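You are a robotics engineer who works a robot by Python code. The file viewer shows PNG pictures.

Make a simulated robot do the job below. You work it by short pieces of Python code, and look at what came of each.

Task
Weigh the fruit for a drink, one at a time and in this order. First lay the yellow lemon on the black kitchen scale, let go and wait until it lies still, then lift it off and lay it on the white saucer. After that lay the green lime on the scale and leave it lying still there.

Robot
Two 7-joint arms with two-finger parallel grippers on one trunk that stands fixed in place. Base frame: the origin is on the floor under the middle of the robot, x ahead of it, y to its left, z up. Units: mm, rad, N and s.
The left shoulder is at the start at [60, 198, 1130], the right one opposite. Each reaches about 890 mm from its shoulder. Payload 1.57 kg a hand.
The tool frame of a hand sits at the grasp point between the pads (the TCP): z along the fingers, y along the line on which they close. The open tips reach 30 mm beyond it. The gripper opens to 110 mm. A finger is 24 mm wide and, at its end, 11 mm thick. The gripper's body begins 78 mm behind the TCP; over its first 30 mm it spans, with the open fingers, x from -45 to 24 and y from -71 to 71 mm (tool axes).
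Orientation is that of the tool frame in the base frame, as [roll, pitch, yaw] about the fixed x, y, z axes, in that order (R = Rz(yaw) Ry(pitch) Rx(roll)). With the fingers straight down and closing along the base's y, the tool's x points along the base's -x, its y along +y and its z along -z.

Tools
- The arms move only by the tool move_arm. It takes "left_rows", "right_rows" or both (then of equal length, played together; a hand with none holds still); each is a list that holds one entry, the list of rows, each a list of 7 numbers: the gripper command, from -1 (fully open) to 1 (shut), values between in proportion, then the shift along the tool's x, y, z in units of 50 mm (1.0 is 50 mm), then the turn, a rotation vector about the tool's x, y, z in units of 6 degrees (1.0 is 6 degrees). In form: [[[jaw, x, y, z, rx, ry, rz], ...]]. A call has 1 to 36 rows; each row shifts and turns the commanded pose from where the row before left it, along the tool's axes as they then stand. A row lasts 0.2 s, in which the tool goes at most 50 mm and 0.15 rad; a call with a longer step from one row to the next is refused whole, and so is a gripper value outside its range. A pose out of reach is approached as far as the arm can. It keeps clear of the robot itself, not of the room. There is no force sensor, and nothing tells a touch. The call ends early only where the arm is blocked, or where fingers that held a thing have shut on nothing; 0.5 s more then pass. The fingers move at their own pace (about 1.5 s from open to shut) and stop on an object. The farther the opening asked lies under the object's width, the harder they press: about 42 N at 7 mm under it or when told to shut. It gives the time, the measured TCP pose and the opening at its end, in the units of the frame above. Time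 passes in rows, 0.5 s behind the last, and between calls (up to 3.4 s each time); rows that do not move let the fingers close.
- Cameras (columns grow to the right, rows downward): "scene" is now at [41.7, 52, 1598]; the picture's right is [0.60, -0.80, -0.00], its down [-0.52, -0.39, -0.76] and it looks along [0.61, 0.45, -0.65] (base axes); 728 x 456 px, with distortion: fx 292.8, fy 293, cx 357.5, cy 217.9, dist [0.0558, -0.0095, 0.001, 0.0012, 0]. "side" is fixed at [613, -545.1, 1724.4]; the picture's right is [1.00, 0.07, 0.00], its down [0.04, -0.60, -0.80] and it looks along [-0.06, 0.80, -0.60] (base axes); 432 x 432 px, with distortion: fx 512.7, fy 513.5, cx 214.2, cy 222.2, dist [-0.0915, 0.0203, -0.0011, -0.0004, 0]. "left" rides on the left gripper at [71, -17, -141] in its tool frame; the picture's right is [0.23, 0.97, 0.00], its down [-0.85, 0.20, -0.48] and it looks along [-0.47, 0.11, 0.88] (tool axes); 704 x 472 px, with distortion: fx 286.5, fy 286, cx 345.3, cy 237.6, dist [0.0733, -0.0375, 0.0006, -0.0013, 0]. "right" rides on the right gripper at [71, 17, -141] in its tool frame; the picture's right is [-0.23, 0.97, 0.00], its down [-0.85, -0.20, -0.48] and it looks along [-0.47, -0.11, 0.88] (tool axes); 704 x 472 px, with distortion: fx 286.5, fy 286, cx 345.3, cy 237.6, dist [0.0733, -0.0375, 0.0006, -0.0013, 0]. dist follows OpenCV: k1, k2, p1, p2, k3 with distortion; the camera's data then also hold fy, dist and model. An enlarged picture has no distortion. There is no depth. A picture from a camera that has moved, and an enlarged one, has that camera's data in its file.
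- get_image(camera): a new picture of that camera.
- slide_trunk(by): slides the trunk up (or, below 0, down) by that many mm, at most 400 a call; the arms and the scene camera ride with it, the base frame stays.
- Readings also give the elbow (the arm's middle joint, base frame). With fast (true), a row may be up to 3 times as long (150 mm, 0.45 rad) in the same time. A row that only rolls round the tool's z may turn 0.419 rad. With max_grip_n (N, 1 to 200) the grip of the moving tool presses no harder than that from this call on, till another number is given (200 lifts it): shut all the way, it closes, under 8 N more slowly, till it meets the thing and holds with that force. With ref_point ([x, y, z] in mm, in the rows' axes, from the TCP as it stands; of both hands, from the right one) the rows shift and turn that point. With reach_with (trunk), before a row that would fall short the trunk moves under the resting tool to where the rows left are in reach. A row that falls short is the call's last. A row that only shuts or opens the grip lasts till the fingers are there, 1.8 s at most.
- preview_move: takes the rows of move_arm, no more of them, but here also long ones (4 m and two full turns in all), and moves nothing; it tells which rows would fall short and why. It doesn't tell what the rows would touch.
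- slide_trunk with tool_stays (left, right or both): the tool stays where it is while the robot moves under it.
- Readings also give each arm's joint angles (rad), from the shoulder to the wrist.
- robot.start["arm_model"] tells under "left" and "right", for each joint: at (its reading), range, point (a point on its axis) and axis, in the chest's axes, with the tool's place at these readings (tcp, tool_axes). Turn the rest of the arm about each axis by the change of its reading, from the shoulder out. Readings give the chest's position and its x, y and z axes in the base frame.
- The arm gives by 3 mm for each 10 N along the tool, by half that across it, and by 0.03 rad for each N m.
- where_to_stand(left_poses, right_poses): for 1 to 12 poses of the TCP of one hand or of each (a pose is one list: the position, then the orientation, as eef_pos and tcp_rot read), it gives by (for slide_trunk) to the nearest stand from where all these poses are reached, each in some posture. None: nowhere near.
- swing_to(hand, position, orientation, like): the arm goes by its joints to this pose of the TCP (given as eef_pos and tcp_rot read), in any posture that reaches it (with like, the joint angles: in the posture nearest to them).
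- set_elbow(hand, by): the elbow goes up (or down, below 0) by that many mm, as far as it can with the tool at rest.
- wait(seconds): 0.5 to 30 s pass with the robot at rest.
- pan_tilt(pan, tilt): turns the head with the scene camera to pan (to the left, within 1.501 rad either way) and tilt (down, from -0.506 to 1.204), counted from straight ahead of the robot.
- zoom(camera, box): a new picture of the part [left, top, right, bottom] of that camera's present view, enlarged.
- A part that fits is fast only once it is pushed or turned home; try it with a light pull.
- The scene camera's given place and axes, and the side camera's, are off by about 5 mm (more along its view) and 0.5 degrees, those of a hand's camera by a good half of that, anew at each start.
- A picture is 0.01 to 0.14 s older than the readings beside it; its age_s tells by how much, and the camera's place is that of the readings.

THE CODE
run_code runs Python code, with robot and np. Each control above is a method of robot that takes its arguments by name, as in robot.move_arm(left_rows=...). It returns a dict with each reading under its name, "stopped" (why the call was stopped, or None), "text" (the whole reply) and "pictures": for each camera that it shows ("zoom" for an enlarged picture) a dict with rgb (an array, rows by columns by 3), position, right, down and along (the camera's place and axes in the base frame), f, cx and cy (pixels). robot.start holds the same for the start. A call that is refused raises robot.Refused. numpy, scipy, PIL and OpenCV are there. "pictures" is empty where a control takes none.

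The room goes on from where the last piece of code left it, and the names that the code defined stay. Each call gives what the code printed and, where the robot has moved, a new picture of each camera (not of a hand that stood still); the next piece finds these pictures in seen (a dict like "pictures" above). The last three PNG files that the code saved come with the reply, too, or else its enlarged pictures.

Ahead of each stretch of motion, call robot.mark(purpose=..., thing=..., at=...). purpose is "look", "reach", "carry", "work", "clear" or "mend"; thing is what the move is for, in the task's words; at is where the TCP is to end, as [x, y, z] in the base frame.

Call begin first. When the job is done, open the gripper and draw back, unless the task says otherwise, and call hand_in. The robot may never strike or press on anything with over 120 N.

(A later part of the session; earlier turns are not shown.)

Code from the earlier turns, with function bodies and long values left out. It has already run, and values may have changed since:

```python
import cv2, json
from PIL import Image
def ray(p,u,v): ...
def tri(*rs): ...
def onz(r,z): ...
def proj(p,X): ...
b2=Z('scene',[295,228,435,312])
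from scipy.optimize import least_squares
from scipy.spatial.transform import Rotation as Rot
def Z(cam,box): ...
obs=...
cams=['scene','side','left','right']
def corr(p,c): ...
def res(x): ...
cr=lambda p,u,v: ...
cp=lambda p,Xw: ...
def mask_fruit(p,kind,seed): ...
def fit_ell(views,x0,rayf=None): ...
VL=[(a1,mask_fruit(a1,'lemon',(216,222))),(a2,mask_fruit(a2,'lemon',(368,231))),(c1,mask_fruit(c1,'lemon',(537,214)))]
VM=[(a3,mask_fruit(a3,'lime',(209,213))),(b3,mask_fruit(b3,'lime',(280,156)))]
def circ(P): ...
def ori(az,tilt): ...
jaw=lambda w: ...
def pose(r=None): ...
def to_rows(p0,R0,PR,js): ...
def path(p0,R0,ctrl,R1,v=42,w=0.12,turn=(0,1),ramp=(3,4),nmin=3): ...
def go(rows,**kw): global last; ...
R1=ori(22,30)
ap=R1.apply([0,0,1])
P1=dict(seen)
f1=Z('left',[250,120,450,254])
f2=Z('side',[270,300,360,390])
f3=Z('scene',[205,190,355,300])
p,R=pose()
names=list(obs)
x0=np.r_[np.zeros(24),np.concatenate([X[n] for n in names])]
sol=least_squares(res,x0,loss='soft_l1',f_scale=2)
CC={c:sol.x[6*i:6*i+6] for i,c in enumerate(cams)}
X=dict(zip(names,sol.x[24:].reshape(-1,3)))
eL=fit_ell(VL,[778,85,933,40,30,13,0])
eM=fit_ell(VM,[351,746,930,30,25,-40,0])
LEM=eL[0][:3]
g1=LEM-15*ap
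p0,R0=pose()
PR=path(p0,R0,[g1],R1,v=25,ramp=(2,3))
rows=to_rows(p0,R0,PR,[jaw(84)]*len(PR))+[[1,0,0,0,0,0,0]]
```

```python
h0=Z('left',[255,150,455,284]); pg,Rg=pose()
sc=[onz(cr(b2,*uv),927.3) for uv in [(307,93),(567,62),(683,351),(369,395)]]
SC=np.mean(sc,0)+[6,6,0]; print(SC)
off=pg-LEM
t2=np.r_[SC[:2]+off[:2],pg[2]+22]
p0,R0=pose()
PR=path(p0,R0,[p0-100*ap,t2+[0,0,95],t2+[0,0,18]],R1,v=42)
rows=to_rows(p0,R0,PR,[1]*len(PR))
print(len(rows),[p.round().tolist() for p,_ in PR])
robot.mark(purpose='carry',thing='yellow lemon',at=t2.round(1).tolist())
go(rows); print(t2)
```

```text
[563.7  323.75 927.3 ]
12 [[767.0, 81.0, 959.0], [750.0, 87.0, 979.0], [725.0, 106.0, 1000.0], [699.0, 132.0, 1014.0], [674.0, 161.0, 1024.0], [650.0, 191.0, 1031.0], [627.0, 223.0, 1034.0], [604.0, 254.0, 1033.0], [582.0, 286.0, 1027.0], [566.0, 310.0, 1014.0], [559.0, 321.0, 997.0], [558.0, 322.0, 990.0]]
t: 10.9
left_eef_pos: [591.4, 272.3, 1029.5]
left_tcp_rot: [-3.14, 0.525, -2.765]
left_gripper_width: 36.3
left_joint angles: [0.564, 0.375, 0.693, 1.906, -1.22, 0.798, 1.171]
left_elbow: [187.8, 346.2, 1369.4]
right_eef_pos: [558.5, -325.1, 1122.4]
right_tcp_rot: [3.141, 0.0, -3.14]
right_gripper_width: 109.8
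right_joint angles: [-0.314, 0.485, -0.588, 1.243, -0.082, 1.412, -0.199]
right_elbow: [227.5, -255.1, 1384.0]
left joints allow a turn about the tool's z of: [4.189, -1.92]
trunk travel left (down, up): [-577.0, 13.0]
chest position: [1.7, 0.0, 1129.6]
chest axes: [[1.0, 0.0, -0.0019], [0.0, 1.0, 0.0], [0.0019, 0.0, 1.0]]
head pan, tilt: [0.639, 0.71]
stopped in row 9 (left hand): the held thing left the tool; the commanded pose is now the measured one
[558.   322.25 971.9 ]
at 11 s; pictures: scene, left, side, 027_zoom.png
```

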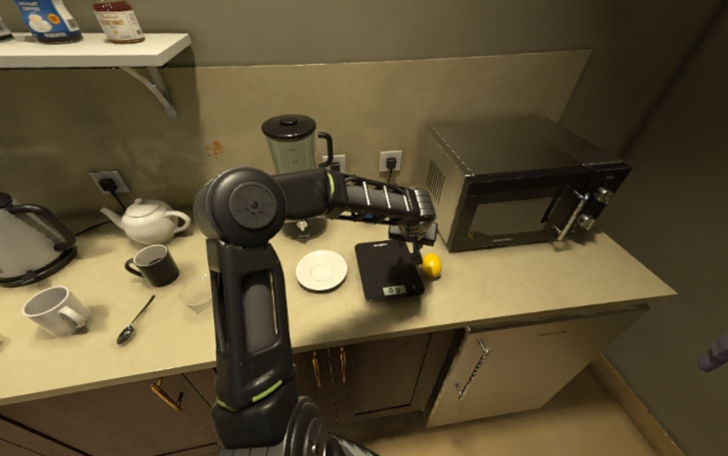

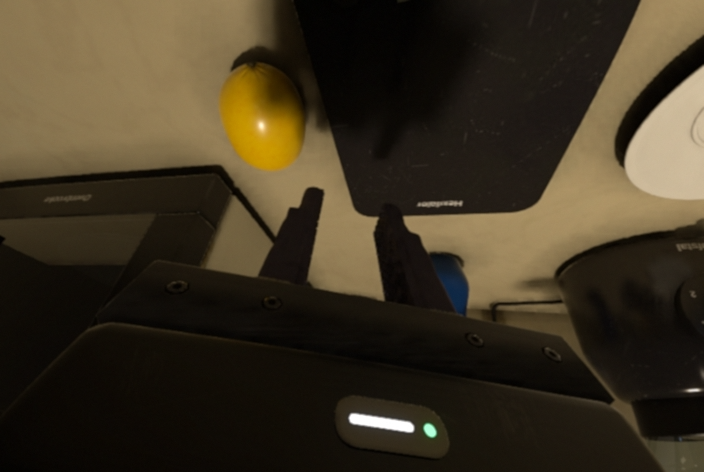

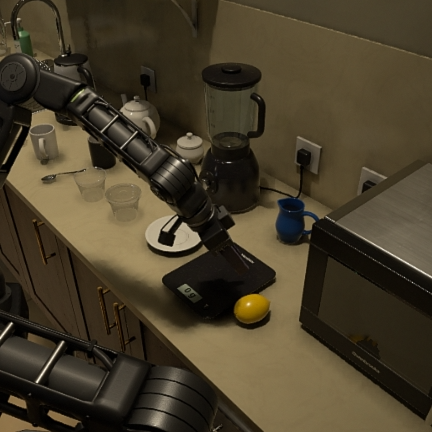

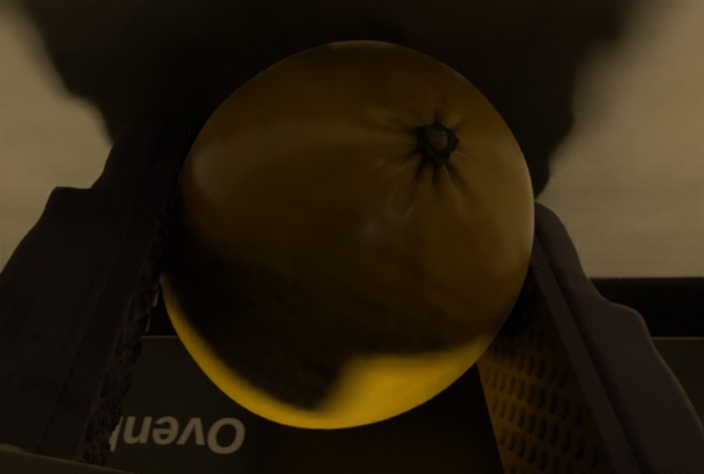

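```python
P2=dict(seen)
for k in P2: P2[k]['cam']=k
i1=Z('left',[170,30,410,230]); i2=Z('side',[212,268,292,348]); i3=Z('scene',[372,228,492,303])
hc=np.array([(360,41),(300,52),(240,87),(198,135),(175,185),(162,245),(166,305),(200,372),(260,415),(328,429),(400,415),(470,370),(518,298),(535,225),(520,155),(480,98),(420,56)])
def fit_c(views,c0,shape):
    R=[[cr(p,*uv) for uv in c] for p,c in views]
    O=np.array([r[0] for v in R for r in v]);D=np.array([r[1] for v in R for r in v])
    M=np.diag([1/shape[0],1/shape[1],1/shape[1]])@Rot.from_euler('ZY',shape[2:],degrees=True).as_matrix().T
    def f(x):
        o=(O-x)@M.T; d=D@M.T; d/=np.linalg.norm(d,axis=1)[:,None]
        return (np.linalg.norm(np.cross(o,d),axis=1)-1)*shape[1]
    s=least_squares(f,c0); return s.x.round(1),np.sqrt(np.mean(s.fun**2)).round(2)
c,e=fit_c([(h0,hc)],LEM,eL[0][3:]); print(c,e,Rg.inv().apply(c-pg),Rg.inv().apply(LEM-pg))
print(cp(h0,X['lstem']),cp(h0,X['O']))
im=(255*(h0['rgb']/255.)**.45).astype(np.uint8)
for y in (-27.3,27.3):
    for zz in (30,15,0,-15):
        a,b=cp(h0,[pg+Rg.apply([12,y,zz]),pg+Rg.apply([-12,y,zz])]).astype(int); cv2.line(im,tuple(map(int,a)),tuple(map(int,b)),(255,0,0),1)
Image.fromarray(im).save('h0.png')
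Image.fromarray((255*(i1['rgb']/255.)**.6).astype(np.uint8)).save('i1.png')
Image.fromarray(np.hstack([i2['rgb'],i3['rgb'][:432]])).save('i2.png')
```

```text
[776.6  84.2 936. ] 0.39 [ 2.41619975  0.49297687 14.66216057] [ 2.5119207  -0.7140176  15.99782589]
[[428.43404678 135.05692632]] [[224.41464976 428.03196385]]
at 13 s; pictures: h0.png, i1.png, i2.png
```

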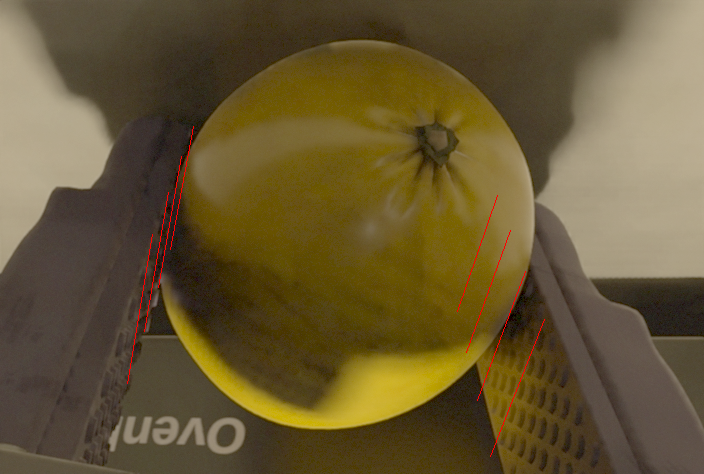

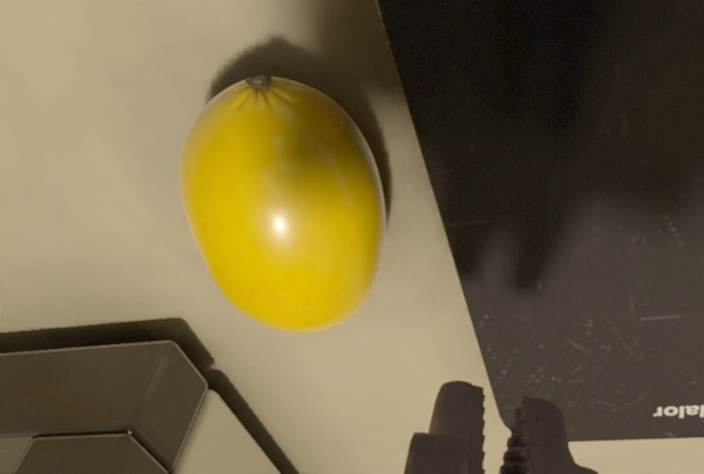

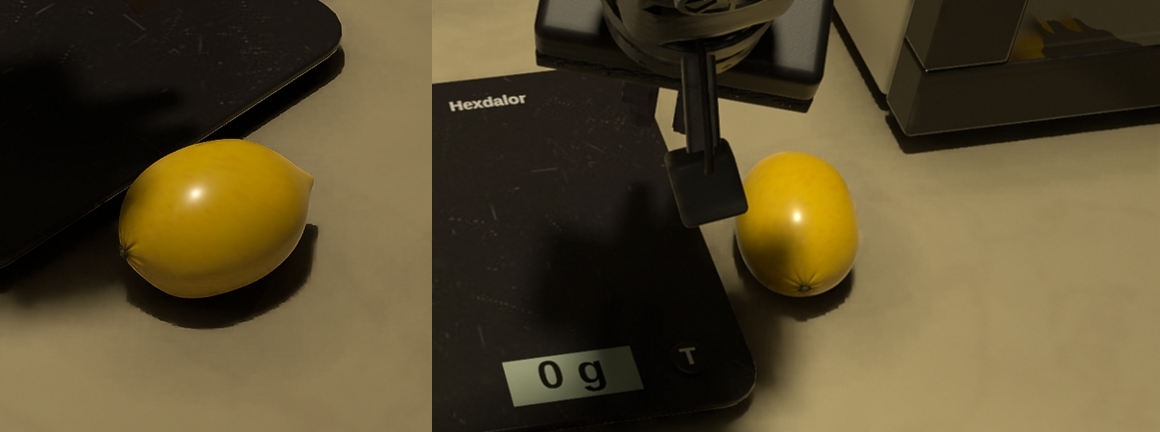

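```python
V2=[(i1,mask_fruit(i1,'lemon',(280,220))),(i2,mask_fruit(i2,'lemon',(215,215)))]
e2L=fit_ell(V2,[630,215,933,40,30,35,0]); print(e2L)
print('stem',tri(cr(i1,258,81),cr(i2,124,252),cr(i3,373,288)))
print('ctr',tri(cr(i1,284,203),cr(i2,214,218),cr(i3,365,224)))
print('tip',onz(cr(i2,313,180),935))
print('scale pts',tri(cr(i1,640,410),cr(i3,55,102)),cp(i3,X['T']),cp(i3,X['logo']),cp(i3,X['d2']))
j1=Z('left',[280,170,420,290]); j2=Z('side',[190,205,290,330]); j3=Z('right',[400,160,580,290])
for n,j in (('j1',j1),('j2',j2),('j3',j3)):
    Image.fromarray((255*(j['rgb']/255.)**.5).astype(np.uint8)).save(n+'.png')
```

```text
(array([6.345e+02, 2.115e+02, 9.368e+02, 3.900e+01, 2.880e+01, 3.000e+01,
       5.000e-01]), np.float64(0.74))
stem (array([600.5, 191.4, 935.5]), [0.7, 0.4, 0.5])
ctr (array([634.1, 210.7, 935.2]), [2.9, 1.8, 1.3])
tip [674.6 236.1 935. ]
scale pts (array([696. , 421.5, 853.1]), [6.6, 6.6]) [[257.35972788 356.0335071 ]] [[ 56.00255855 101.92792556]] [[ 81.09446903 406.12318871]]
at 13 s; pictures: j1.png, j2.png, j3.png
```

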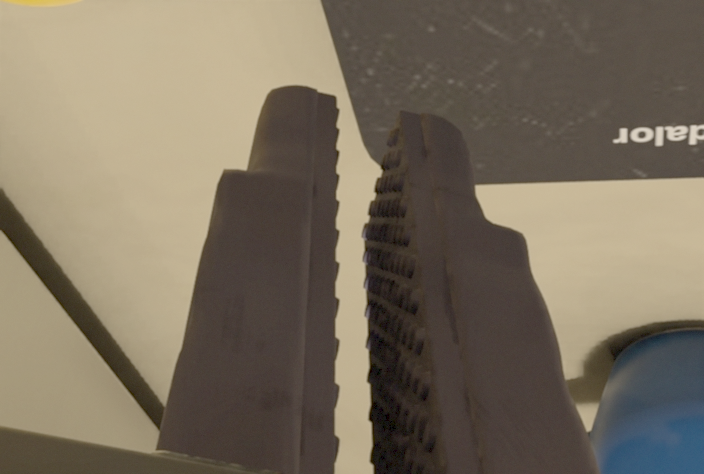

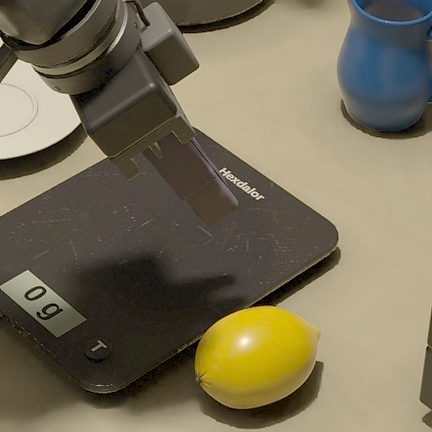

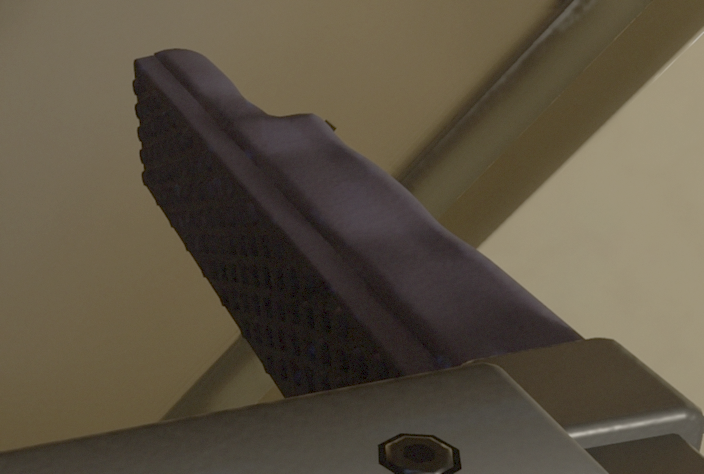

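```python
L2=np.array([634.4,211.2,935.5]); tt=np.array([-.7071,.7071,0])
print('edge',[(onz(cr(p_,*uv),927)-L2)@tt for p_,uv in [(i1,(378,0)),(i1,(440,215)),(i1,(497,415)),(i3,(268,230)),(i3,(318,350)),(i2,(0,268)),(i2,(320,60))]])
print('still?',cp(P2['side'],L2),cp(P2['left'],L2))
R2=ori(31,15); ap2=R2.apply([0,0,1]); y2=R2.apply([0,1,0])
g2=L2-6*ap2-2.5*y2; pre2=g2-66*ap2
p0,R0=pose()
PR=path(p0,R0,[pre2-30*ap2,pre2],R2,v=20,w=.08,turn=(0,.9))
rows=to_rows(p0,R0,PR,[jaw(68)]*len(PR))
print(len(rows),[p.round().tolist() for p,_ in PR])
print(robot.preview_move(left_rows=[to_rows(p0,R0,PR+[(g2,R2),(g2+[0,0,60],R2),(np.array([562,323,964.]),R2),(np.array([436,468,950.]),R2)],[jaw(68)]*40)])['text'])
robot.mark(purpose='mend',thing='yellow lemon',at=g2.round(1).tolist())
go(rows,max_grip_n=35); print(pre2)
```

```text
edge [np.float64(44.47659000000002), np.float64(44.193750000000016), np.float64(43.41593999999998), np.float64(44.90084999999998), np.float64(44.12303999999998), np.float64(41.15322000000003), np.float64(41.64819000000002)]
still? [[251.34457332 308.95240323]] [[266.17239212 122.36948841]]
8 [[593.0, 268.0, 1030.0], [596.0, 257.0, 1030.0], [600.0, 242.0, 1030.0], [605.0, 226.0, 1028.0], [611.0, 212.0, 1024.0], [616.0, 202.0, 1016.0], [619.0, 199.0, 1008.0], [620.0, 199.0, 1005.0]]
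every row is in reach
t: 15.5
left_eef_pos: [620.8, 197.3, 1003.8]
left_tcp_rot: [3.138, 0.263, -2.6]
left_gripper_width: 68.0
left_joint angles: [0.325, 0.696, 0.661, 1.513, -1.052, 1.155, 1.201]
left_elbow: [274.9, 316.4, 1315.9]
right_eef_pos: [558.4, -325.3, 1122.4]
right_tcp_rot: [3.141, 0.0, -3.14]
right_gripper_width: 109.8
right_joint angles: [-0.314, 0.483, -0.588, 1.243, -0.082, 1.41, -0.199]
right_elbow: [225.6, -255.0, 1386.5]
left joints allow a turn about the tool's z of: [4.189, -1.92]
trunk travel left (down, up): [-577.0, 13.0]
chest position: [2.0, -0.1, 1129.6]
chest axes: [[1.0, 0.0, -0.0022], [0.0, 1.0, 0.0001], [0.0022, -0.0001, 1.0]]
head pan, tilt: [0.639, 0.71]
[ 619.71430718  199.45936203 1005.04665949]
at 15 s; pictures: scene, left, side
```

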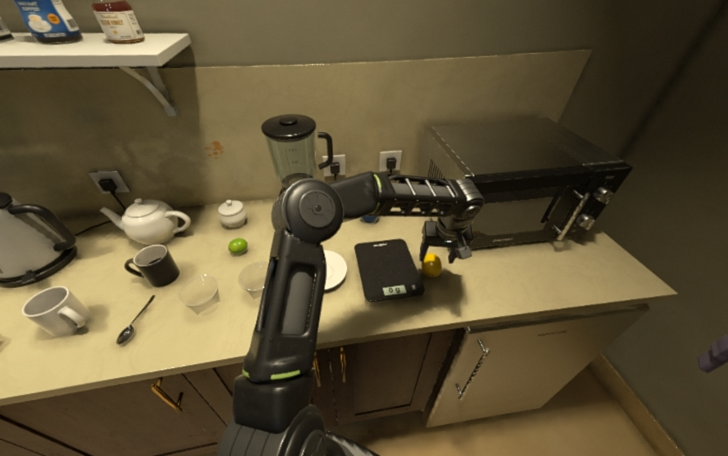

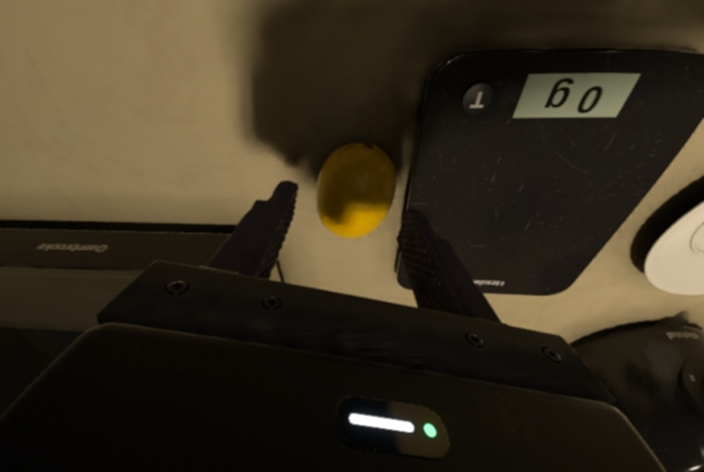

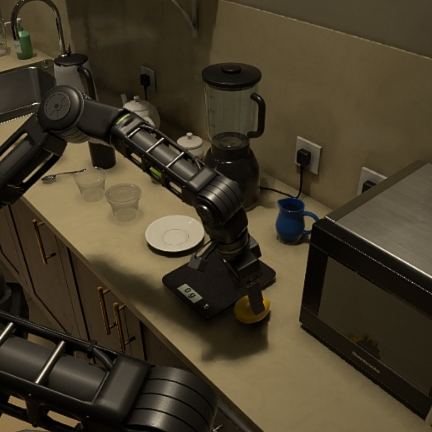

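```python
k1=Z('left',[260,120,460,254]); k2=Z('left',[420,30,660,190]); k3=Z('side',[212,268,292,348]); k4=Z('scene',[372,228,492,303])
def show(n,j,g=.55): Image.fromarray((255*((j['rgb'] if isinstance(j,dict) else j)/255.)**g).astype(np.uint8)).save(n+'.png')
show('k1',k1);show('k2',k2);show('k3',np.hstack([k3['rgb'],k4['rgb'][:432]]))
print(cp(k1,[600.5,191.4,935.5]),cp(k1,L2),[cp(k2,X[n]).round() for n in ('T','d1','d2','d3','d4')])
p,R=pose()
for t in [(12,-34,30),(12,34,30),(12,45,30),(12,-45,30),(-12,-45,30)]:
    W=p+R.apply(t); print(t,cp(k1,W).round(),cp(k3,W).round())
```

```text
[[393.63078721  86.61688316]] [[339.85002863 253.73632533]] [array([[175., 214.]]), array([[568., 267.]]), array([[643., 143.]]), array([[319., 144.]]), array([[273., 265.]])]
(12, -34, 30) [[144. 217.]] [[216. 240.]]
(12, 34, 30) [[524. 304.]] [[127. 125.]]
(12, 45, 30) [[583. 317.]] [[114. 107.]]
(12, -45, 30) [[ 80. 203.]] [[231. 259.]]
(-12, -45, 30) [[ 63. 329.]] [[285. 227.]]
at 15 s; pictures: k1.png, k2.png, k3.png
```

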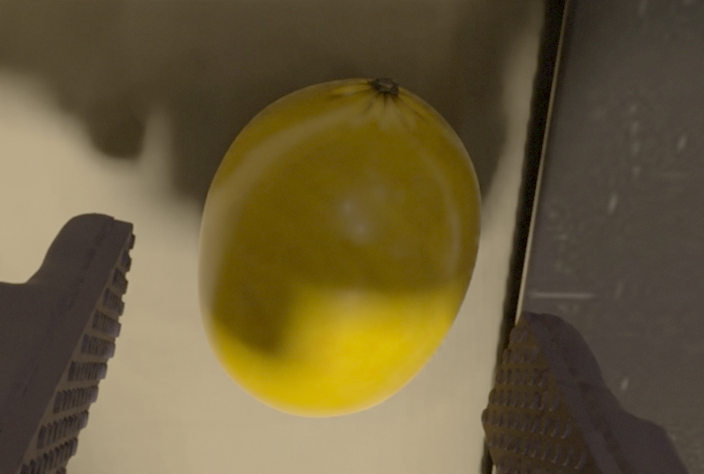

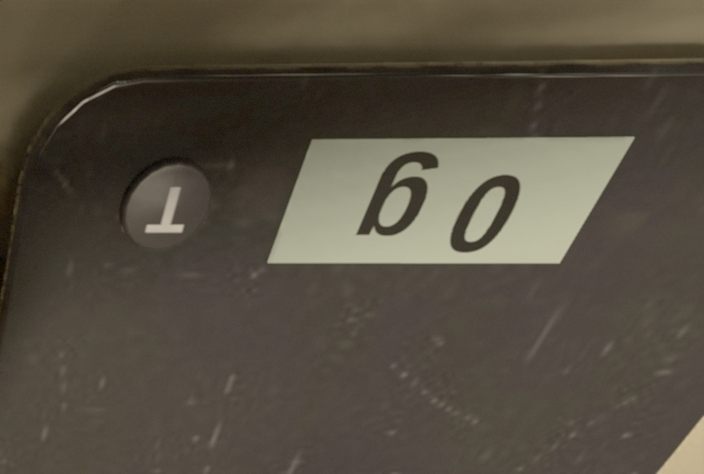

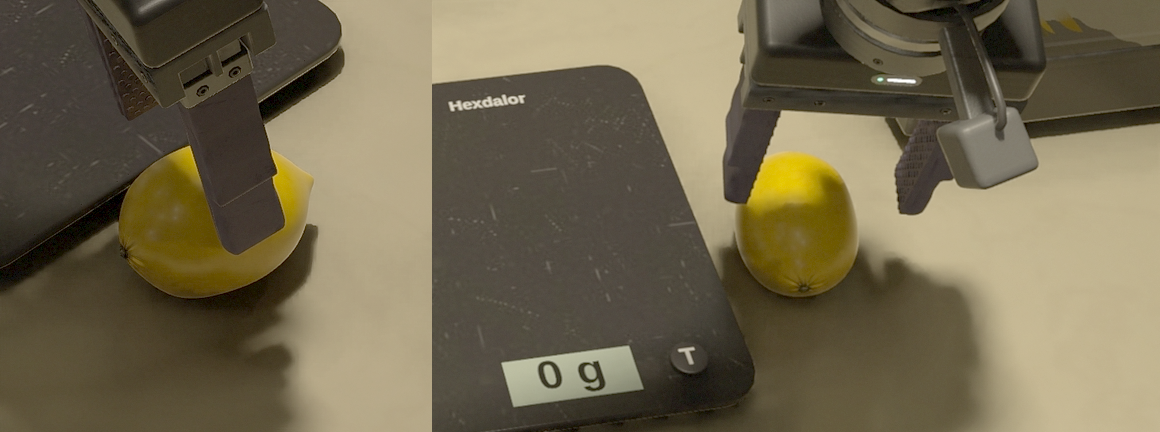

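```python
obs['T'].append((k2,168,213));obs['d1'].append((k2,560,264));obs['d2'].append((k2,635,136));obs['d3'].append((k2,311,139));obs['d4'].append((k2,267,263))
obs['stem2']=[(i1,258,81),(i2,123,252),(i3,373,288),(k1,385,85)]; X['stem2']=np.array([600.5,191.4,935.5])
obs['O'].append((h0,227,435)); obs['logo'].append((P2['left'],440,204))
obs.pop('lemon')
names=list(obs)
def refit():
    global CC,X,names
    names=list(obs)
    x0=np.r_[np.concatenate([CC[c] for c in cams]),np.concatenate([X[n] for n in names])]
    sol=least_squares(res,x0,loss='soft_l1',f_scale=2)
    CC={c:sol.x[6*i:6*i+6] for i,c in enumerate(cams)}
    print(sol.cost,{c:v.round(2) for c,v in CC.items()})
    X=dict(zip(names,sol.x[24:].reshape(-1,3)))
    for n in names: print(n,X[n].round(1),[np.round(cp(p_,X[n])[0]-[u,v],1).tolist() for p_,u,v in obs[n]])
np.set_printoptions(suppress=True)
refit()
kc=np.array([(350,79),(300,89),(255,117),(222,162),(203,215),(198,270),(206,330),(235,381),(280,409),(325,416),(375,405),(425,365),(462,303),(481,225),(474,170),(452,128),(420,98)])
e2L=fit_ell(V2+[(k1,kc)],[630,215,933,40,30,35,0]); print(e2L)
print(fit_ell(VL,[778,85,933,40,30,13,0]),fit_ell(VM,[351,746,930,30,25,-40,0]))
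T=lambda W: R.inv().apply(np.array(W)-p).round(1)
print('lemon tool',T(e2L[0][:3]))
print('edge tool',[T(onz(cr(k1,*uv),X['d1'][2]-1)) for uv in [(563,5),(541,150),(526,250),(516,320)]])
# silhouette at the lemon's mid plane
print([T(onz(cr(k1,*uv),e2L[0][2])).tolist() for uv in kc])
for uv in [(134,230),(519,318),(66,222),(585,335)]:
    o,d=cr(k1,*uv); o=R.inv().apply(o-p); d=R.inv().apply(d); print((o+d*(29-o[2])/d[2]).round(1))
```

```text
26.57954437734723 {'scene': array([1.07, 0.54, 1.46, 0.85, 0.47, 0.3 ]), 'side': array([-0.77,  2.78,  2.86,  0.2 ,  0.11, -0.06]), 'left': array([-0.99, -0.69,  4.68, -0.03, -0.27, -0.31]), 'right': array([ 0.73,  0.07, -1.41, -0.02,  0.12, -0.03])}
lstem [739.9  75.9 944.2] [[-0.5, -0.5], [-0.8, 0.6], [-0.1, 0.2], [-0.6, 0.2]]
O [832.9  97.9 948.1] [[-0.6, -1.2], [0.7, -1.6], [0.2, -0.2], [1.4, 1.7], [-1.6, -3.0]]
T [540.3 220.9 929.4] [[0.2, 0.4], [-0.2, -0.6], [0.0, -0.2]]
d1 [488.2 288.9 927.1] [[1.2, 0.5], [-0.2, 0.2], [0.2, -0.0]]
d2 [471.1 271.5 927.1] [[-0.3, 1.4], [0.6, 0.3], [0.3, 0.5]]
d3 [513.8 229.  927.1] [[-0.4, 0.5], [0.7, 0.1], [0.2, 0.3]]
d4 [530.8 246.1 927.1] [[0.2, -0.2], [-0.2, -0.0], [-0.1, -0.1]]
logo [624.9 384.1 927.1] [[-0.1, 0.5], [-0.3, 0.4], [-0.2, 1.2]]
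ring [439.5 470.5 913. ] [[0.4, 1.8], [-4.3, 0.9], [-1.6, 2.3], [-0.1, -0.3]]
limestem [375.9 724.5 939.5] [[0.1, -0.5], [-0.2, -0.7], [0.2, -0.6]]
lime [353.6 743.8 930.7] [[0.2, -0.5], [-0.7, -0.3], [-0.8, -0.3]]
knob [433.5 869.8 999. ] [[0.2, 0.2], [0.6, -0.3], [1.3, 0.1]]
cross [292.5 560.3 982.1] [[0.4, -0.5], [4.5, -0.6], [0.5, -2.8], [-2.1, -0.5]]
mw1 [ 775.6  201.2 1177.4] [[-0.0, 0.1], [-0.0, -0.1]]
tipA [ 243.7  441.  1091.8] [[0.1, -0.9], [0.0, 0.6]]
tipB [ 267.6  441.6 1091.5] [[-1.2, -0.3], [0.1, 0.1]]
stem2 [602.6 193.3 934.8] [[-1.1, 0.6], [0.8, 1.5], [0.6, 0.6], [1.7, 0.3]]
(array([636.5, 214. , 936.4,  38.9,  28.9,  30.1,  -0.2]), np.float64(0.69))
(array([778.6,  85.6, 935.8,  39.8,  29. ,  14.2,  11. ]), np.float64(0.67)) (array([353.5, 741.9, 932.3,  28. ,  23.7, -40.6, -13.1]), np.float64(0.53))
lemon tool [-3.8  6.  70.8]
edge tool [array([55.7, 34. , 65.6]), array([28. , 41.2, 73.1]), array([ 5.1, 47.3, 79.3]), array([-13.2,  52.2,  84.2])]
[[34.7, -1.4, 60.5], [30.6, -10.2, 61.5], [23.1, -17.3, 63.5], [12.3, -21.9, 66.4], [-0.4, -23.7, 69.8], [-14.1, -22.6, 73.5], [-29.6, -18.3, 77.7], [-42.8, -9.0, 81.3], [-48.5, 3.2, 82.9], [-47.8, 14.4, 82.7], [-41.1, 25.2, 81.0], [-26.3, 33.0, 77.0], [-7.6, 35.4, 72.0], [11.7, 32.7, 66.8], [23.0, 27.1, 63.7], [30.2, 20.0, 61.7], [34.4, 12.3, 60.6]]
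[  7.8 -33.3  29. ]
[ 7.5 35.1 29. ]
[  6.5 -44.7  29. ]
[ 7.1 47.6 29. ]
at 15 s; pictures: none, as the robot has not moved
```

```python
L2=p+R.apply([-3.2,5.3,70.8]); print(L2)
R2=ori(35,15); ap2=R2.apply([0,0,1]); y2=R2.apply([0,1,0])
g2=L2-6*ap2-2.5*y2; mid2=g2-22*ap2+1.0*y2
p0,R0=pose()
PR=path(p0,R0,[mid2-25*ap2,mid2],R2,v=16,w=.08,turn=(0,.7),ramp=(2,3))
rows=to_rows(p0,R0,PR,[jaw(63)]*len(PR))
robot.mark(purpose='mend',thing='yellow lemon',at=g2.round(1).tolist())
go(rows); print(mid2)
l1=Z('left',[255,140,475,288]); show('l1',l1)
l2=Z('scene',[392,228,482,290]); show('l2',l2)
l3=Z('side',[212,268,292,348]); show('l3',l3)
```

```text
[636.35245882 213.13827413 936.28526015]
t: 16.8
left_eef_pos: [630.8, 207.9, 963.2]
left_tcp_rot: [3.141, 0.258, -2.53]
left_gripper_width: 63.4
left_joint angles: [0.332, 0.782, 0.627, 1.48, -1.107, 1.119, 1.278]
left_elbow: [290.1, 318.2, 1295.4]
right_eef_pos: [558.4, -325.2, 1122.4]
right_tcp_rot: [3.141, 0.0, -3.14]
right_gripper_width: 109.8
right_joint angles: [-0.314, 0.482, -0.588, 1.244, -0.082, 1.41, -0.199]
right_elbow: [225.6, -255.0, 1386.5]
left joints allow a turn about the tool's z of: [4.363, -1.745]
trunk travel left (down, up): [-577.0, 13.0]
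chest position: [2.1, -0.1, 1129.5]
chest axes: [[1.0, 0.0, -0.0023], [0.0, 1.0, 0.0001], [0.0023, -0.0001, 1.0]]
head pan, tilt: [0.639, 0.71]
[631.27648327 207.75287591 963.33118328]
at 17 s; pictures: scene, left, side, l1.png, l2.png, l3.png
```

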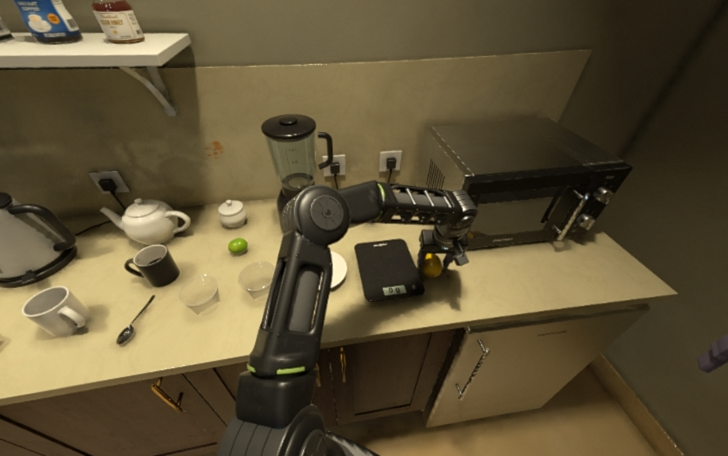

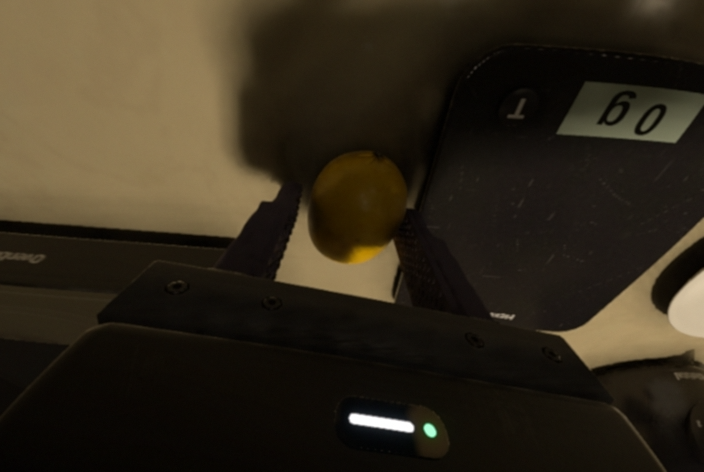

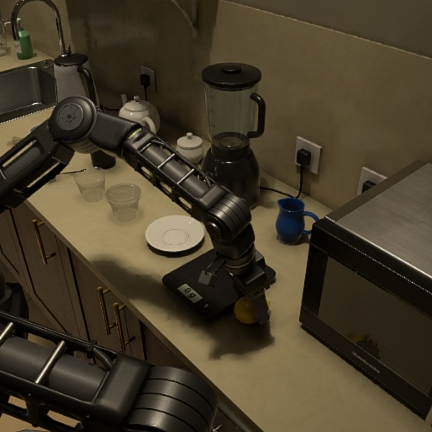

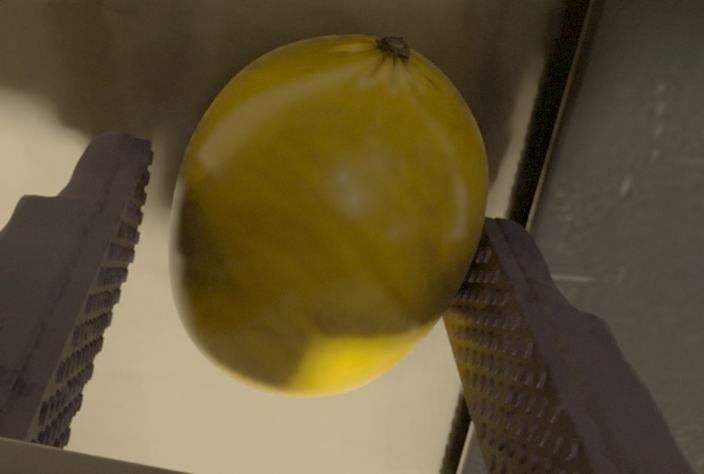

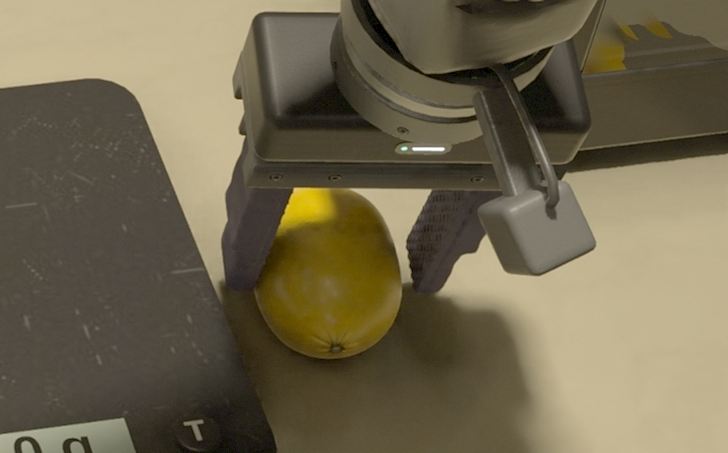

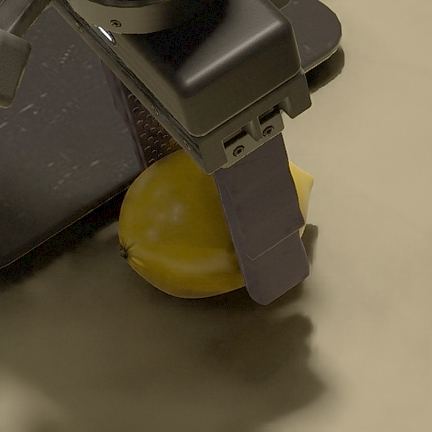

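```python
p,R=pose()
lc=np.array([(350,35),(290,44),(235,75),(196,125),(175,190),(169,250),(180,315),(215,362),(265,389),(315,397),(375,379),(430,333),(465,275),(488,185),(480,130),(455,87),(425,58)])
print(fit_ell(V2+[(k1,kc),(l1,lc)],[630,215,933,40,30,35,0]))
c,e=fit_c([(l1,lc)],L2,e2L[0][3:]); print(T(c),e,T(L2))
print([T(onz(cr(l1,*uv),936.3)).tolist() for uv in lc])
print('edge tool',[T(onz(cr(l1,*uv),926)) for uv in [(592,3),(560,110),(528,222),(458,468)]])
for uv in [(153,145),(486,222),(88,148),(533,236)]:
    o,d=cr(l1,*uv); o=R.inv().apply(o-p); d=R.inv().apply(d); print((o+d*(28-o[2])/d[2]).round(1))
for uv in [(249,304),(311,271)]:
    o,d=cr(l3,*uv); o=R.inv().apply(o-p); d=R.inv().apply(d); print((o+d*(-42-o[1])/d[1]).round(1))
```

```text
(array([636.3, 214. , 936.4,  38.9,  28.9,  30.3,   0.4]), np.float64(0.75))
[ 0.5  2.7 27.6] 0.44 [-0.4  1.1 28. ]
[[38.6, -2.2, 17.6], [34.7, -11.5, 18.7], [27.0, -19.2, 20.7], [15.9, -24.3, 23.6], [1.3, -26.1, 27.5], [-13.2, -25.2, 31.3], [-29.9, -20.6, 35.7], [-41.7, -10.8, 38.8], [-47.0, 1.8, 40.2], [-46.3, 13.4, 40.1], [-36.9, 24.9, 37.6], [-20.5, 32.1, 33.2], [-3.7, 33.5, 28.8], [17.3, 30.1, 23.3], [27.5, 24.5, 20.6], [34.1, 17.4, 18.8], [37.7, 10.9, 17.9]]
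edge tool [array([51.7, 36.8, 24.9]), array([32.1, 40.2, 30. ]), array([ 7.3, 44.6, 36.6]), array([-70.4,  58.6,  57.1])]
[  8.9 -31.5  28. ]
[ 8.5 33.6 28. ]
[  5.5 -43.2  28. ]
[ 7.8 43.5 28. ]
[ 11.6 -42.   26.1]
[-16.7 -42.   31.2]
at 17 s; pictures: none, as the robot has not moved
```

```python
j=jaw(63)
rows=[[j,0,-1.0/50,5/50,0,0,0],[j,0,-.2/50,9/50,0,0,0],[j,0,0,7.5/50,0,0,0],[j,0,0,0,0,0,0],[1,0,0,0,0,0,0]]
go(rows)
m1=Z('left',[255,140,475,308]); show('m1',m1)
m2=Z('scene',[392,228,482,290]); show('m2',m2)
m3=Z('side',[212,268,292,348]); show('m3',m3)
```

```text
t: 18.7
left_eef_pos: [636.2, 209.8, 942.5]
left_tcp_rot: [3.138, 0.263, -2.53]
left_gripper_width: 51.8
left_joint angles: [0.328, 0.815, 0.599, 1.477, -1.131, 1.082, 1.29]
left_elbow: [295.9, 319.5, 1287.4]
right_eef_pos: [558.4, -325.3, 1122.4]
right_tcp_rot: [3.141, 0.0, -3.14]
right_gripper_width: 109.8
right_joint angles: [-0.314, 0.482, -0.588, 1.244, -0.082, 1.412, -0.199]
right_elbow: [225.6, -255.0, 1386.5]
left joints allow a turn about the tool's z of: [4.363, -1.745]
trunk travel left (down, up): [-577.0, 13.0]
chest position: [2.1, -0.1, 1129.5]
chest axes: [[1.0, 0.0, -0.0023], [0.0, 1.0, 0.0001], [0.0023, -0.0001, 1.0]]
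head pan, tilt: [0.639, 0.71]
at 19 s; pictures: scene, left, side, m1.png, m2.png, m3.png
```

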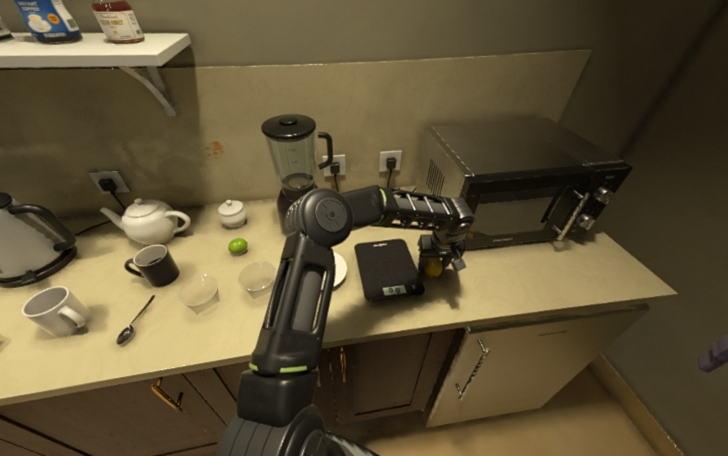

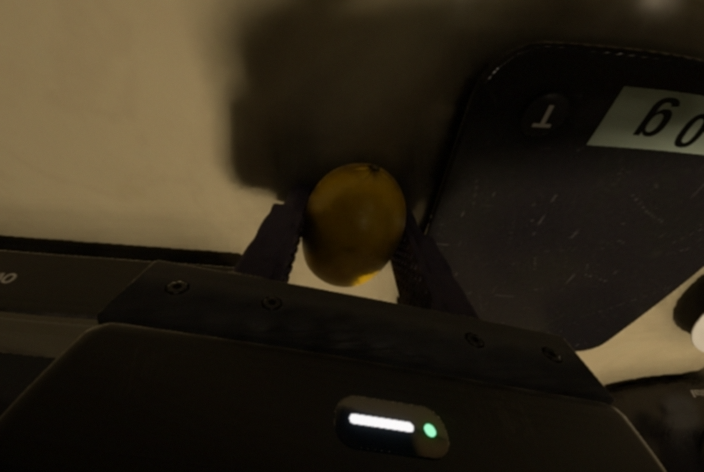

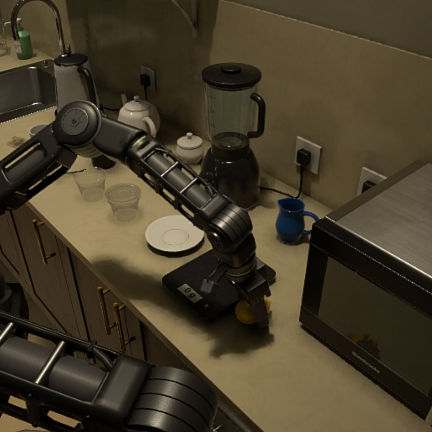

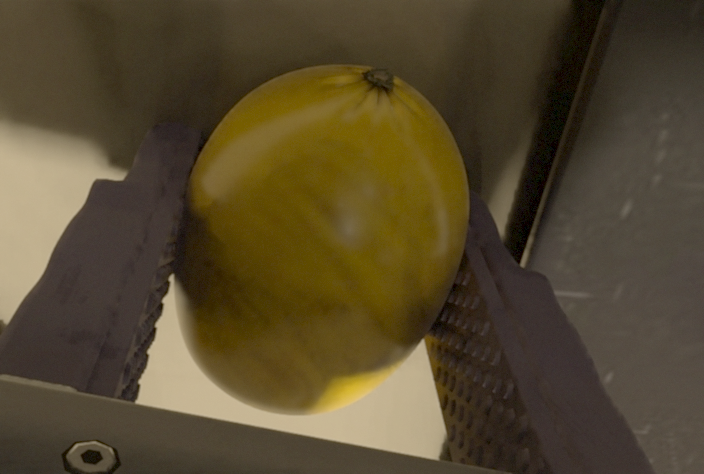

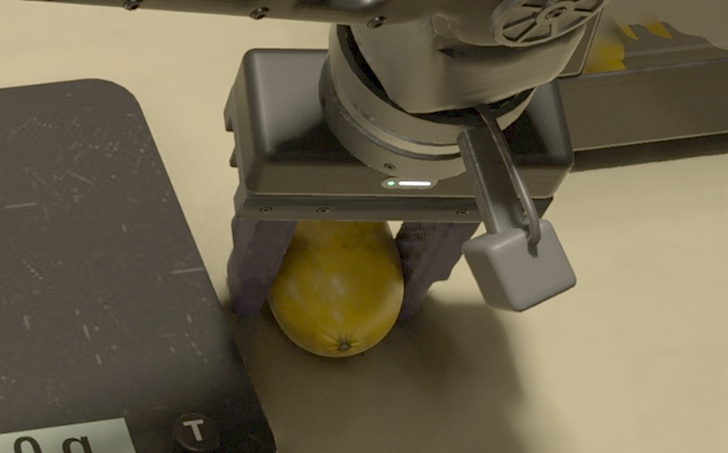

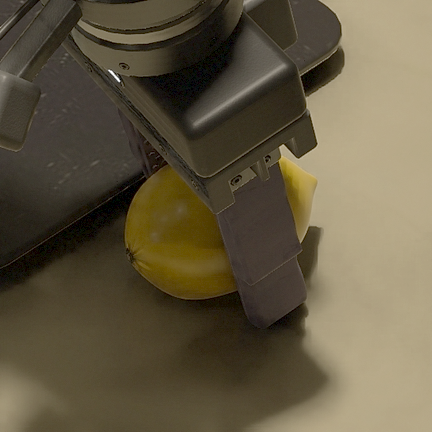

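```python
pg,Rg=pose()
sc=[onz(cr(b2,*uv),927) for uv in [(307,93),(567,62),(683,351),(369,395)]]
SC=np.mean(sc,0)+[6,6,0]; print(SC)
t2=np.r_[SC[:2]-6*ap2[:2],pg[2]+20]
p0,R0=pose()
PR=path(p0,R0,[p0+[0,0,62],t2+[0,0,38],t2+[0,0,7]],R2,v=26,ramp=(2,3))
rows=to_rows(p0,R0,PR,[1]*len(PR))
print(len(rows),[p.round().tolist() for p,_ in PR])
# clearance of the fingertip to the scale's edge
print([(round((p_-p0)@tt,1),round(p_[2]-p0[2],1)) for p_,_ in PR])
```

```text
[565.7   325.225 927.   ]
9 [[636.0, 211.0, 951.0], [630.0, 219.0, 970.0], [620.0, 236.0, 982.0], [608.0, 255.0, 989.0], [596.0, 274.0, 991.0], [584.0, 294.0, 990.0], [572.0, 312.0, 985.0], [565.0, 323.0, 975.0], [564.0, 324.0, 970.0]]
[(np.float64(1.0), np.float64(8.8)), (np.float64(11.1), np.float64(27.1)), (np.float64(29.9), np.float64(39.7)), (np.float64(51.5), np.float64(46.3)), (np.float64(73.9), np.float64(48.8)), (np.float64(96.4), np.float64(47.7)), (np.float64(117.5), np.float64(42.3)), (np.float64(130.1), np.float64(32.7)), (np.float64(131.7), np.float64(27.0))]
at 19 s; pictures: none, as the robot has not moved
```

```python
PR=path(p0,R0,[p0+[0,0,35],p0+[-4,6,62],t2+[0,0,36],t2+[0,0,7]],R2,v=26,ramp=(2,3))
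rows=to_rows(p0,R0,PR,[1]*len(PR))
print([(float(round((p_-p0)@tt,1)),float(round(p_[2]-p0[2],1))) for p_,_ in PR])
robot.mark(purpose='carry',thing='yellow lemon',at=t2.round(1).tolist())
go(rows,max_grip_n=26); print(t2)
n1=Z('left',[255,140,475,308]); show('n1',n1)
n2=Z('scene',[340,228,450,308]); show('n2',n2)
n3=Z('side',[172,232,262,322]); show('n3',n3)
```

```text
[(0.1, 9.8), (3.6, 33.1), (21.2, 50.0), (45.7, 54.9), (70.6, 55.8), (95.4, 53.4), (118.4, 46.0), (130.6, 33.5), (131.7, 27.0)]
t: 21.1
left_eef_pos: [564.9, 326.9, 967.7]
left_tcp_rot: [-3.135, 0.261, -2.531]
left_gripper_width: 51.9
left_joint angles: [0.654, 0.504, 0.648, 1.759, -1.009, 0.934, 1.084]
left_elbow: [214.4, 369.2, 1337.8]
right_eef_pos: [558.5, -324.9, 1122.4]
right_tcp_rot: [3.141, 0.0, -3.14]
right_gripper_width: 109.8
right_joint angles: [-0.314, 0.483, -0.588, 1.243, -0.082, 1.412, -0.199]
right_elbow: [228.5, -255.7, 1384.4]
left joints allow a turn about the tool's z of: [4.189, -2.094]
trunk travel left (down, up): [-577.0, 13.0]
chest position: [1.8, 0.3, 1129.3]
chest axes: [[1.0, 0.0, -0.002], [0.0, 1.0, -0.0002], [0.002, 0.0002, 1.0]]
head pan, tilt: [0.639, 0.71]
[564.4279271  324.33428497 962.5       ]
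at 21 s; pictures: scene, left, side, n1.png, n2.png, n3.png
```

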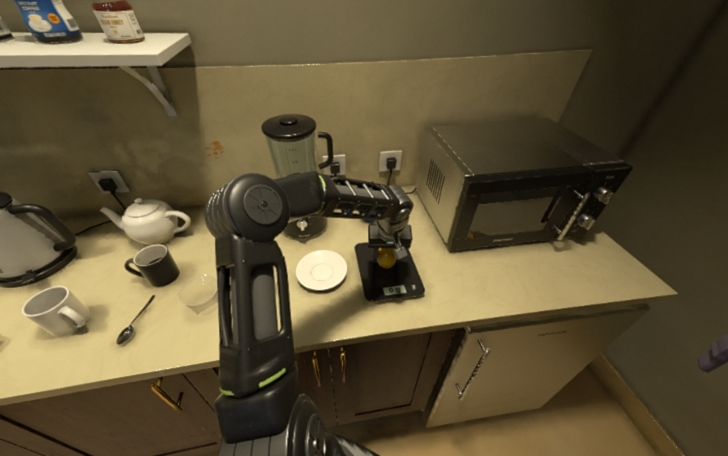

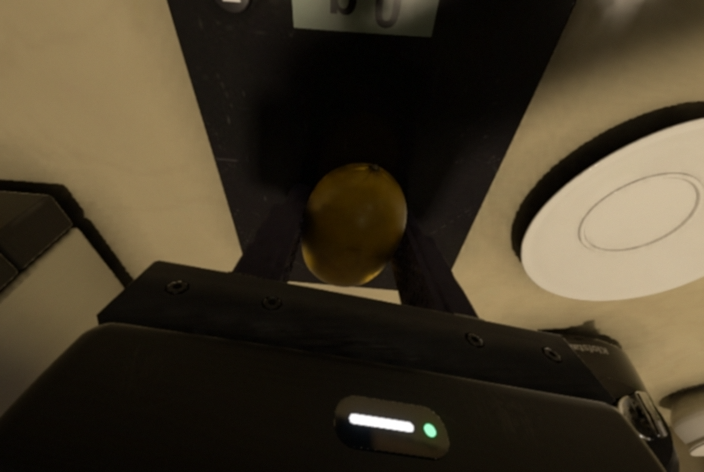

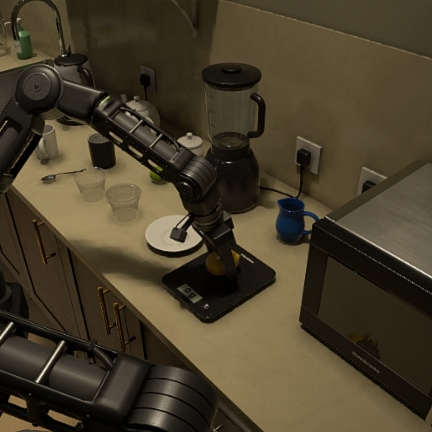

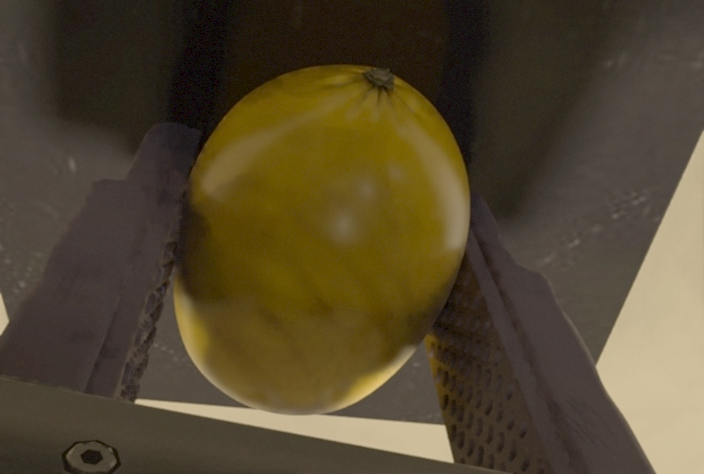

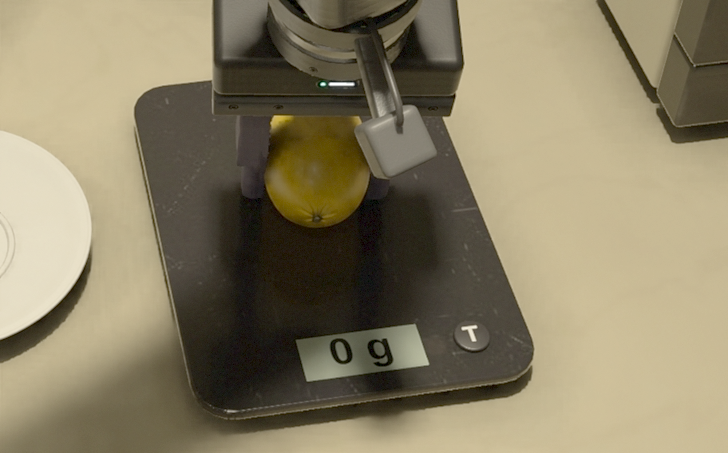

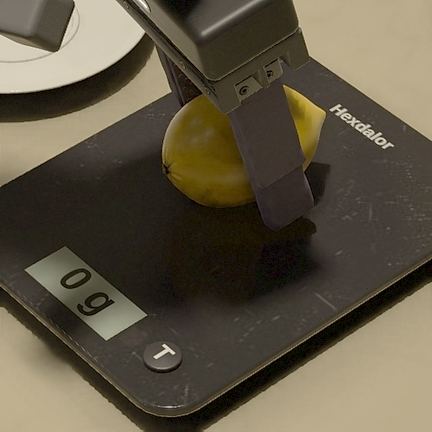

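```python
p0,R0=pose()
rows=to_rows(p0,R0,[(p0-[0,0,3.3],R0),(p0-[0,0,5.3],R0)],[1,1])
go(rows)
n2=Z('scene',[340,228,450,308]); show('n2',n2)
```

```text
t: 21.7
left_eef_pos: [563.8, 325.7, 963.3]
left_tcp_rot: [-3.135, 0.263, -2.531]
left_gripper_width: 51.9
left_joint angles: [0.653, 0.508, 0.642, 1.766, -1.016, 0.923, 1.093]
left_elbow: [212.2, 366.9, 1338.1]
right_eef_pos: [558.5, -324.9, 1122.5]
right_tcp_rot: [3.141, 0.0, -3.14]
right_gripper_width: 109.8
right_joint angles: [-0.314, 0.483, -0.588, 1.243, -0.082, 1.412, -0.199]
right_elbow: [228.5, -255.7, 1384.4]
left joints allow a turn about the tool's z of: [4.189, -2.094]
trunk travel left (down, up): [-577.0, 13.0]
chest position: [1.8, 0.3, 1129.3]
chest axes: [[1.0, 0.0, -0.0021], [0.0, 1.0, -0.0003], [0.0021, 0.0003, 1.0]]
head pan, tilt: [0.639, 0.71]
at 22 s; pictures: scene, left, side, n2.png
```

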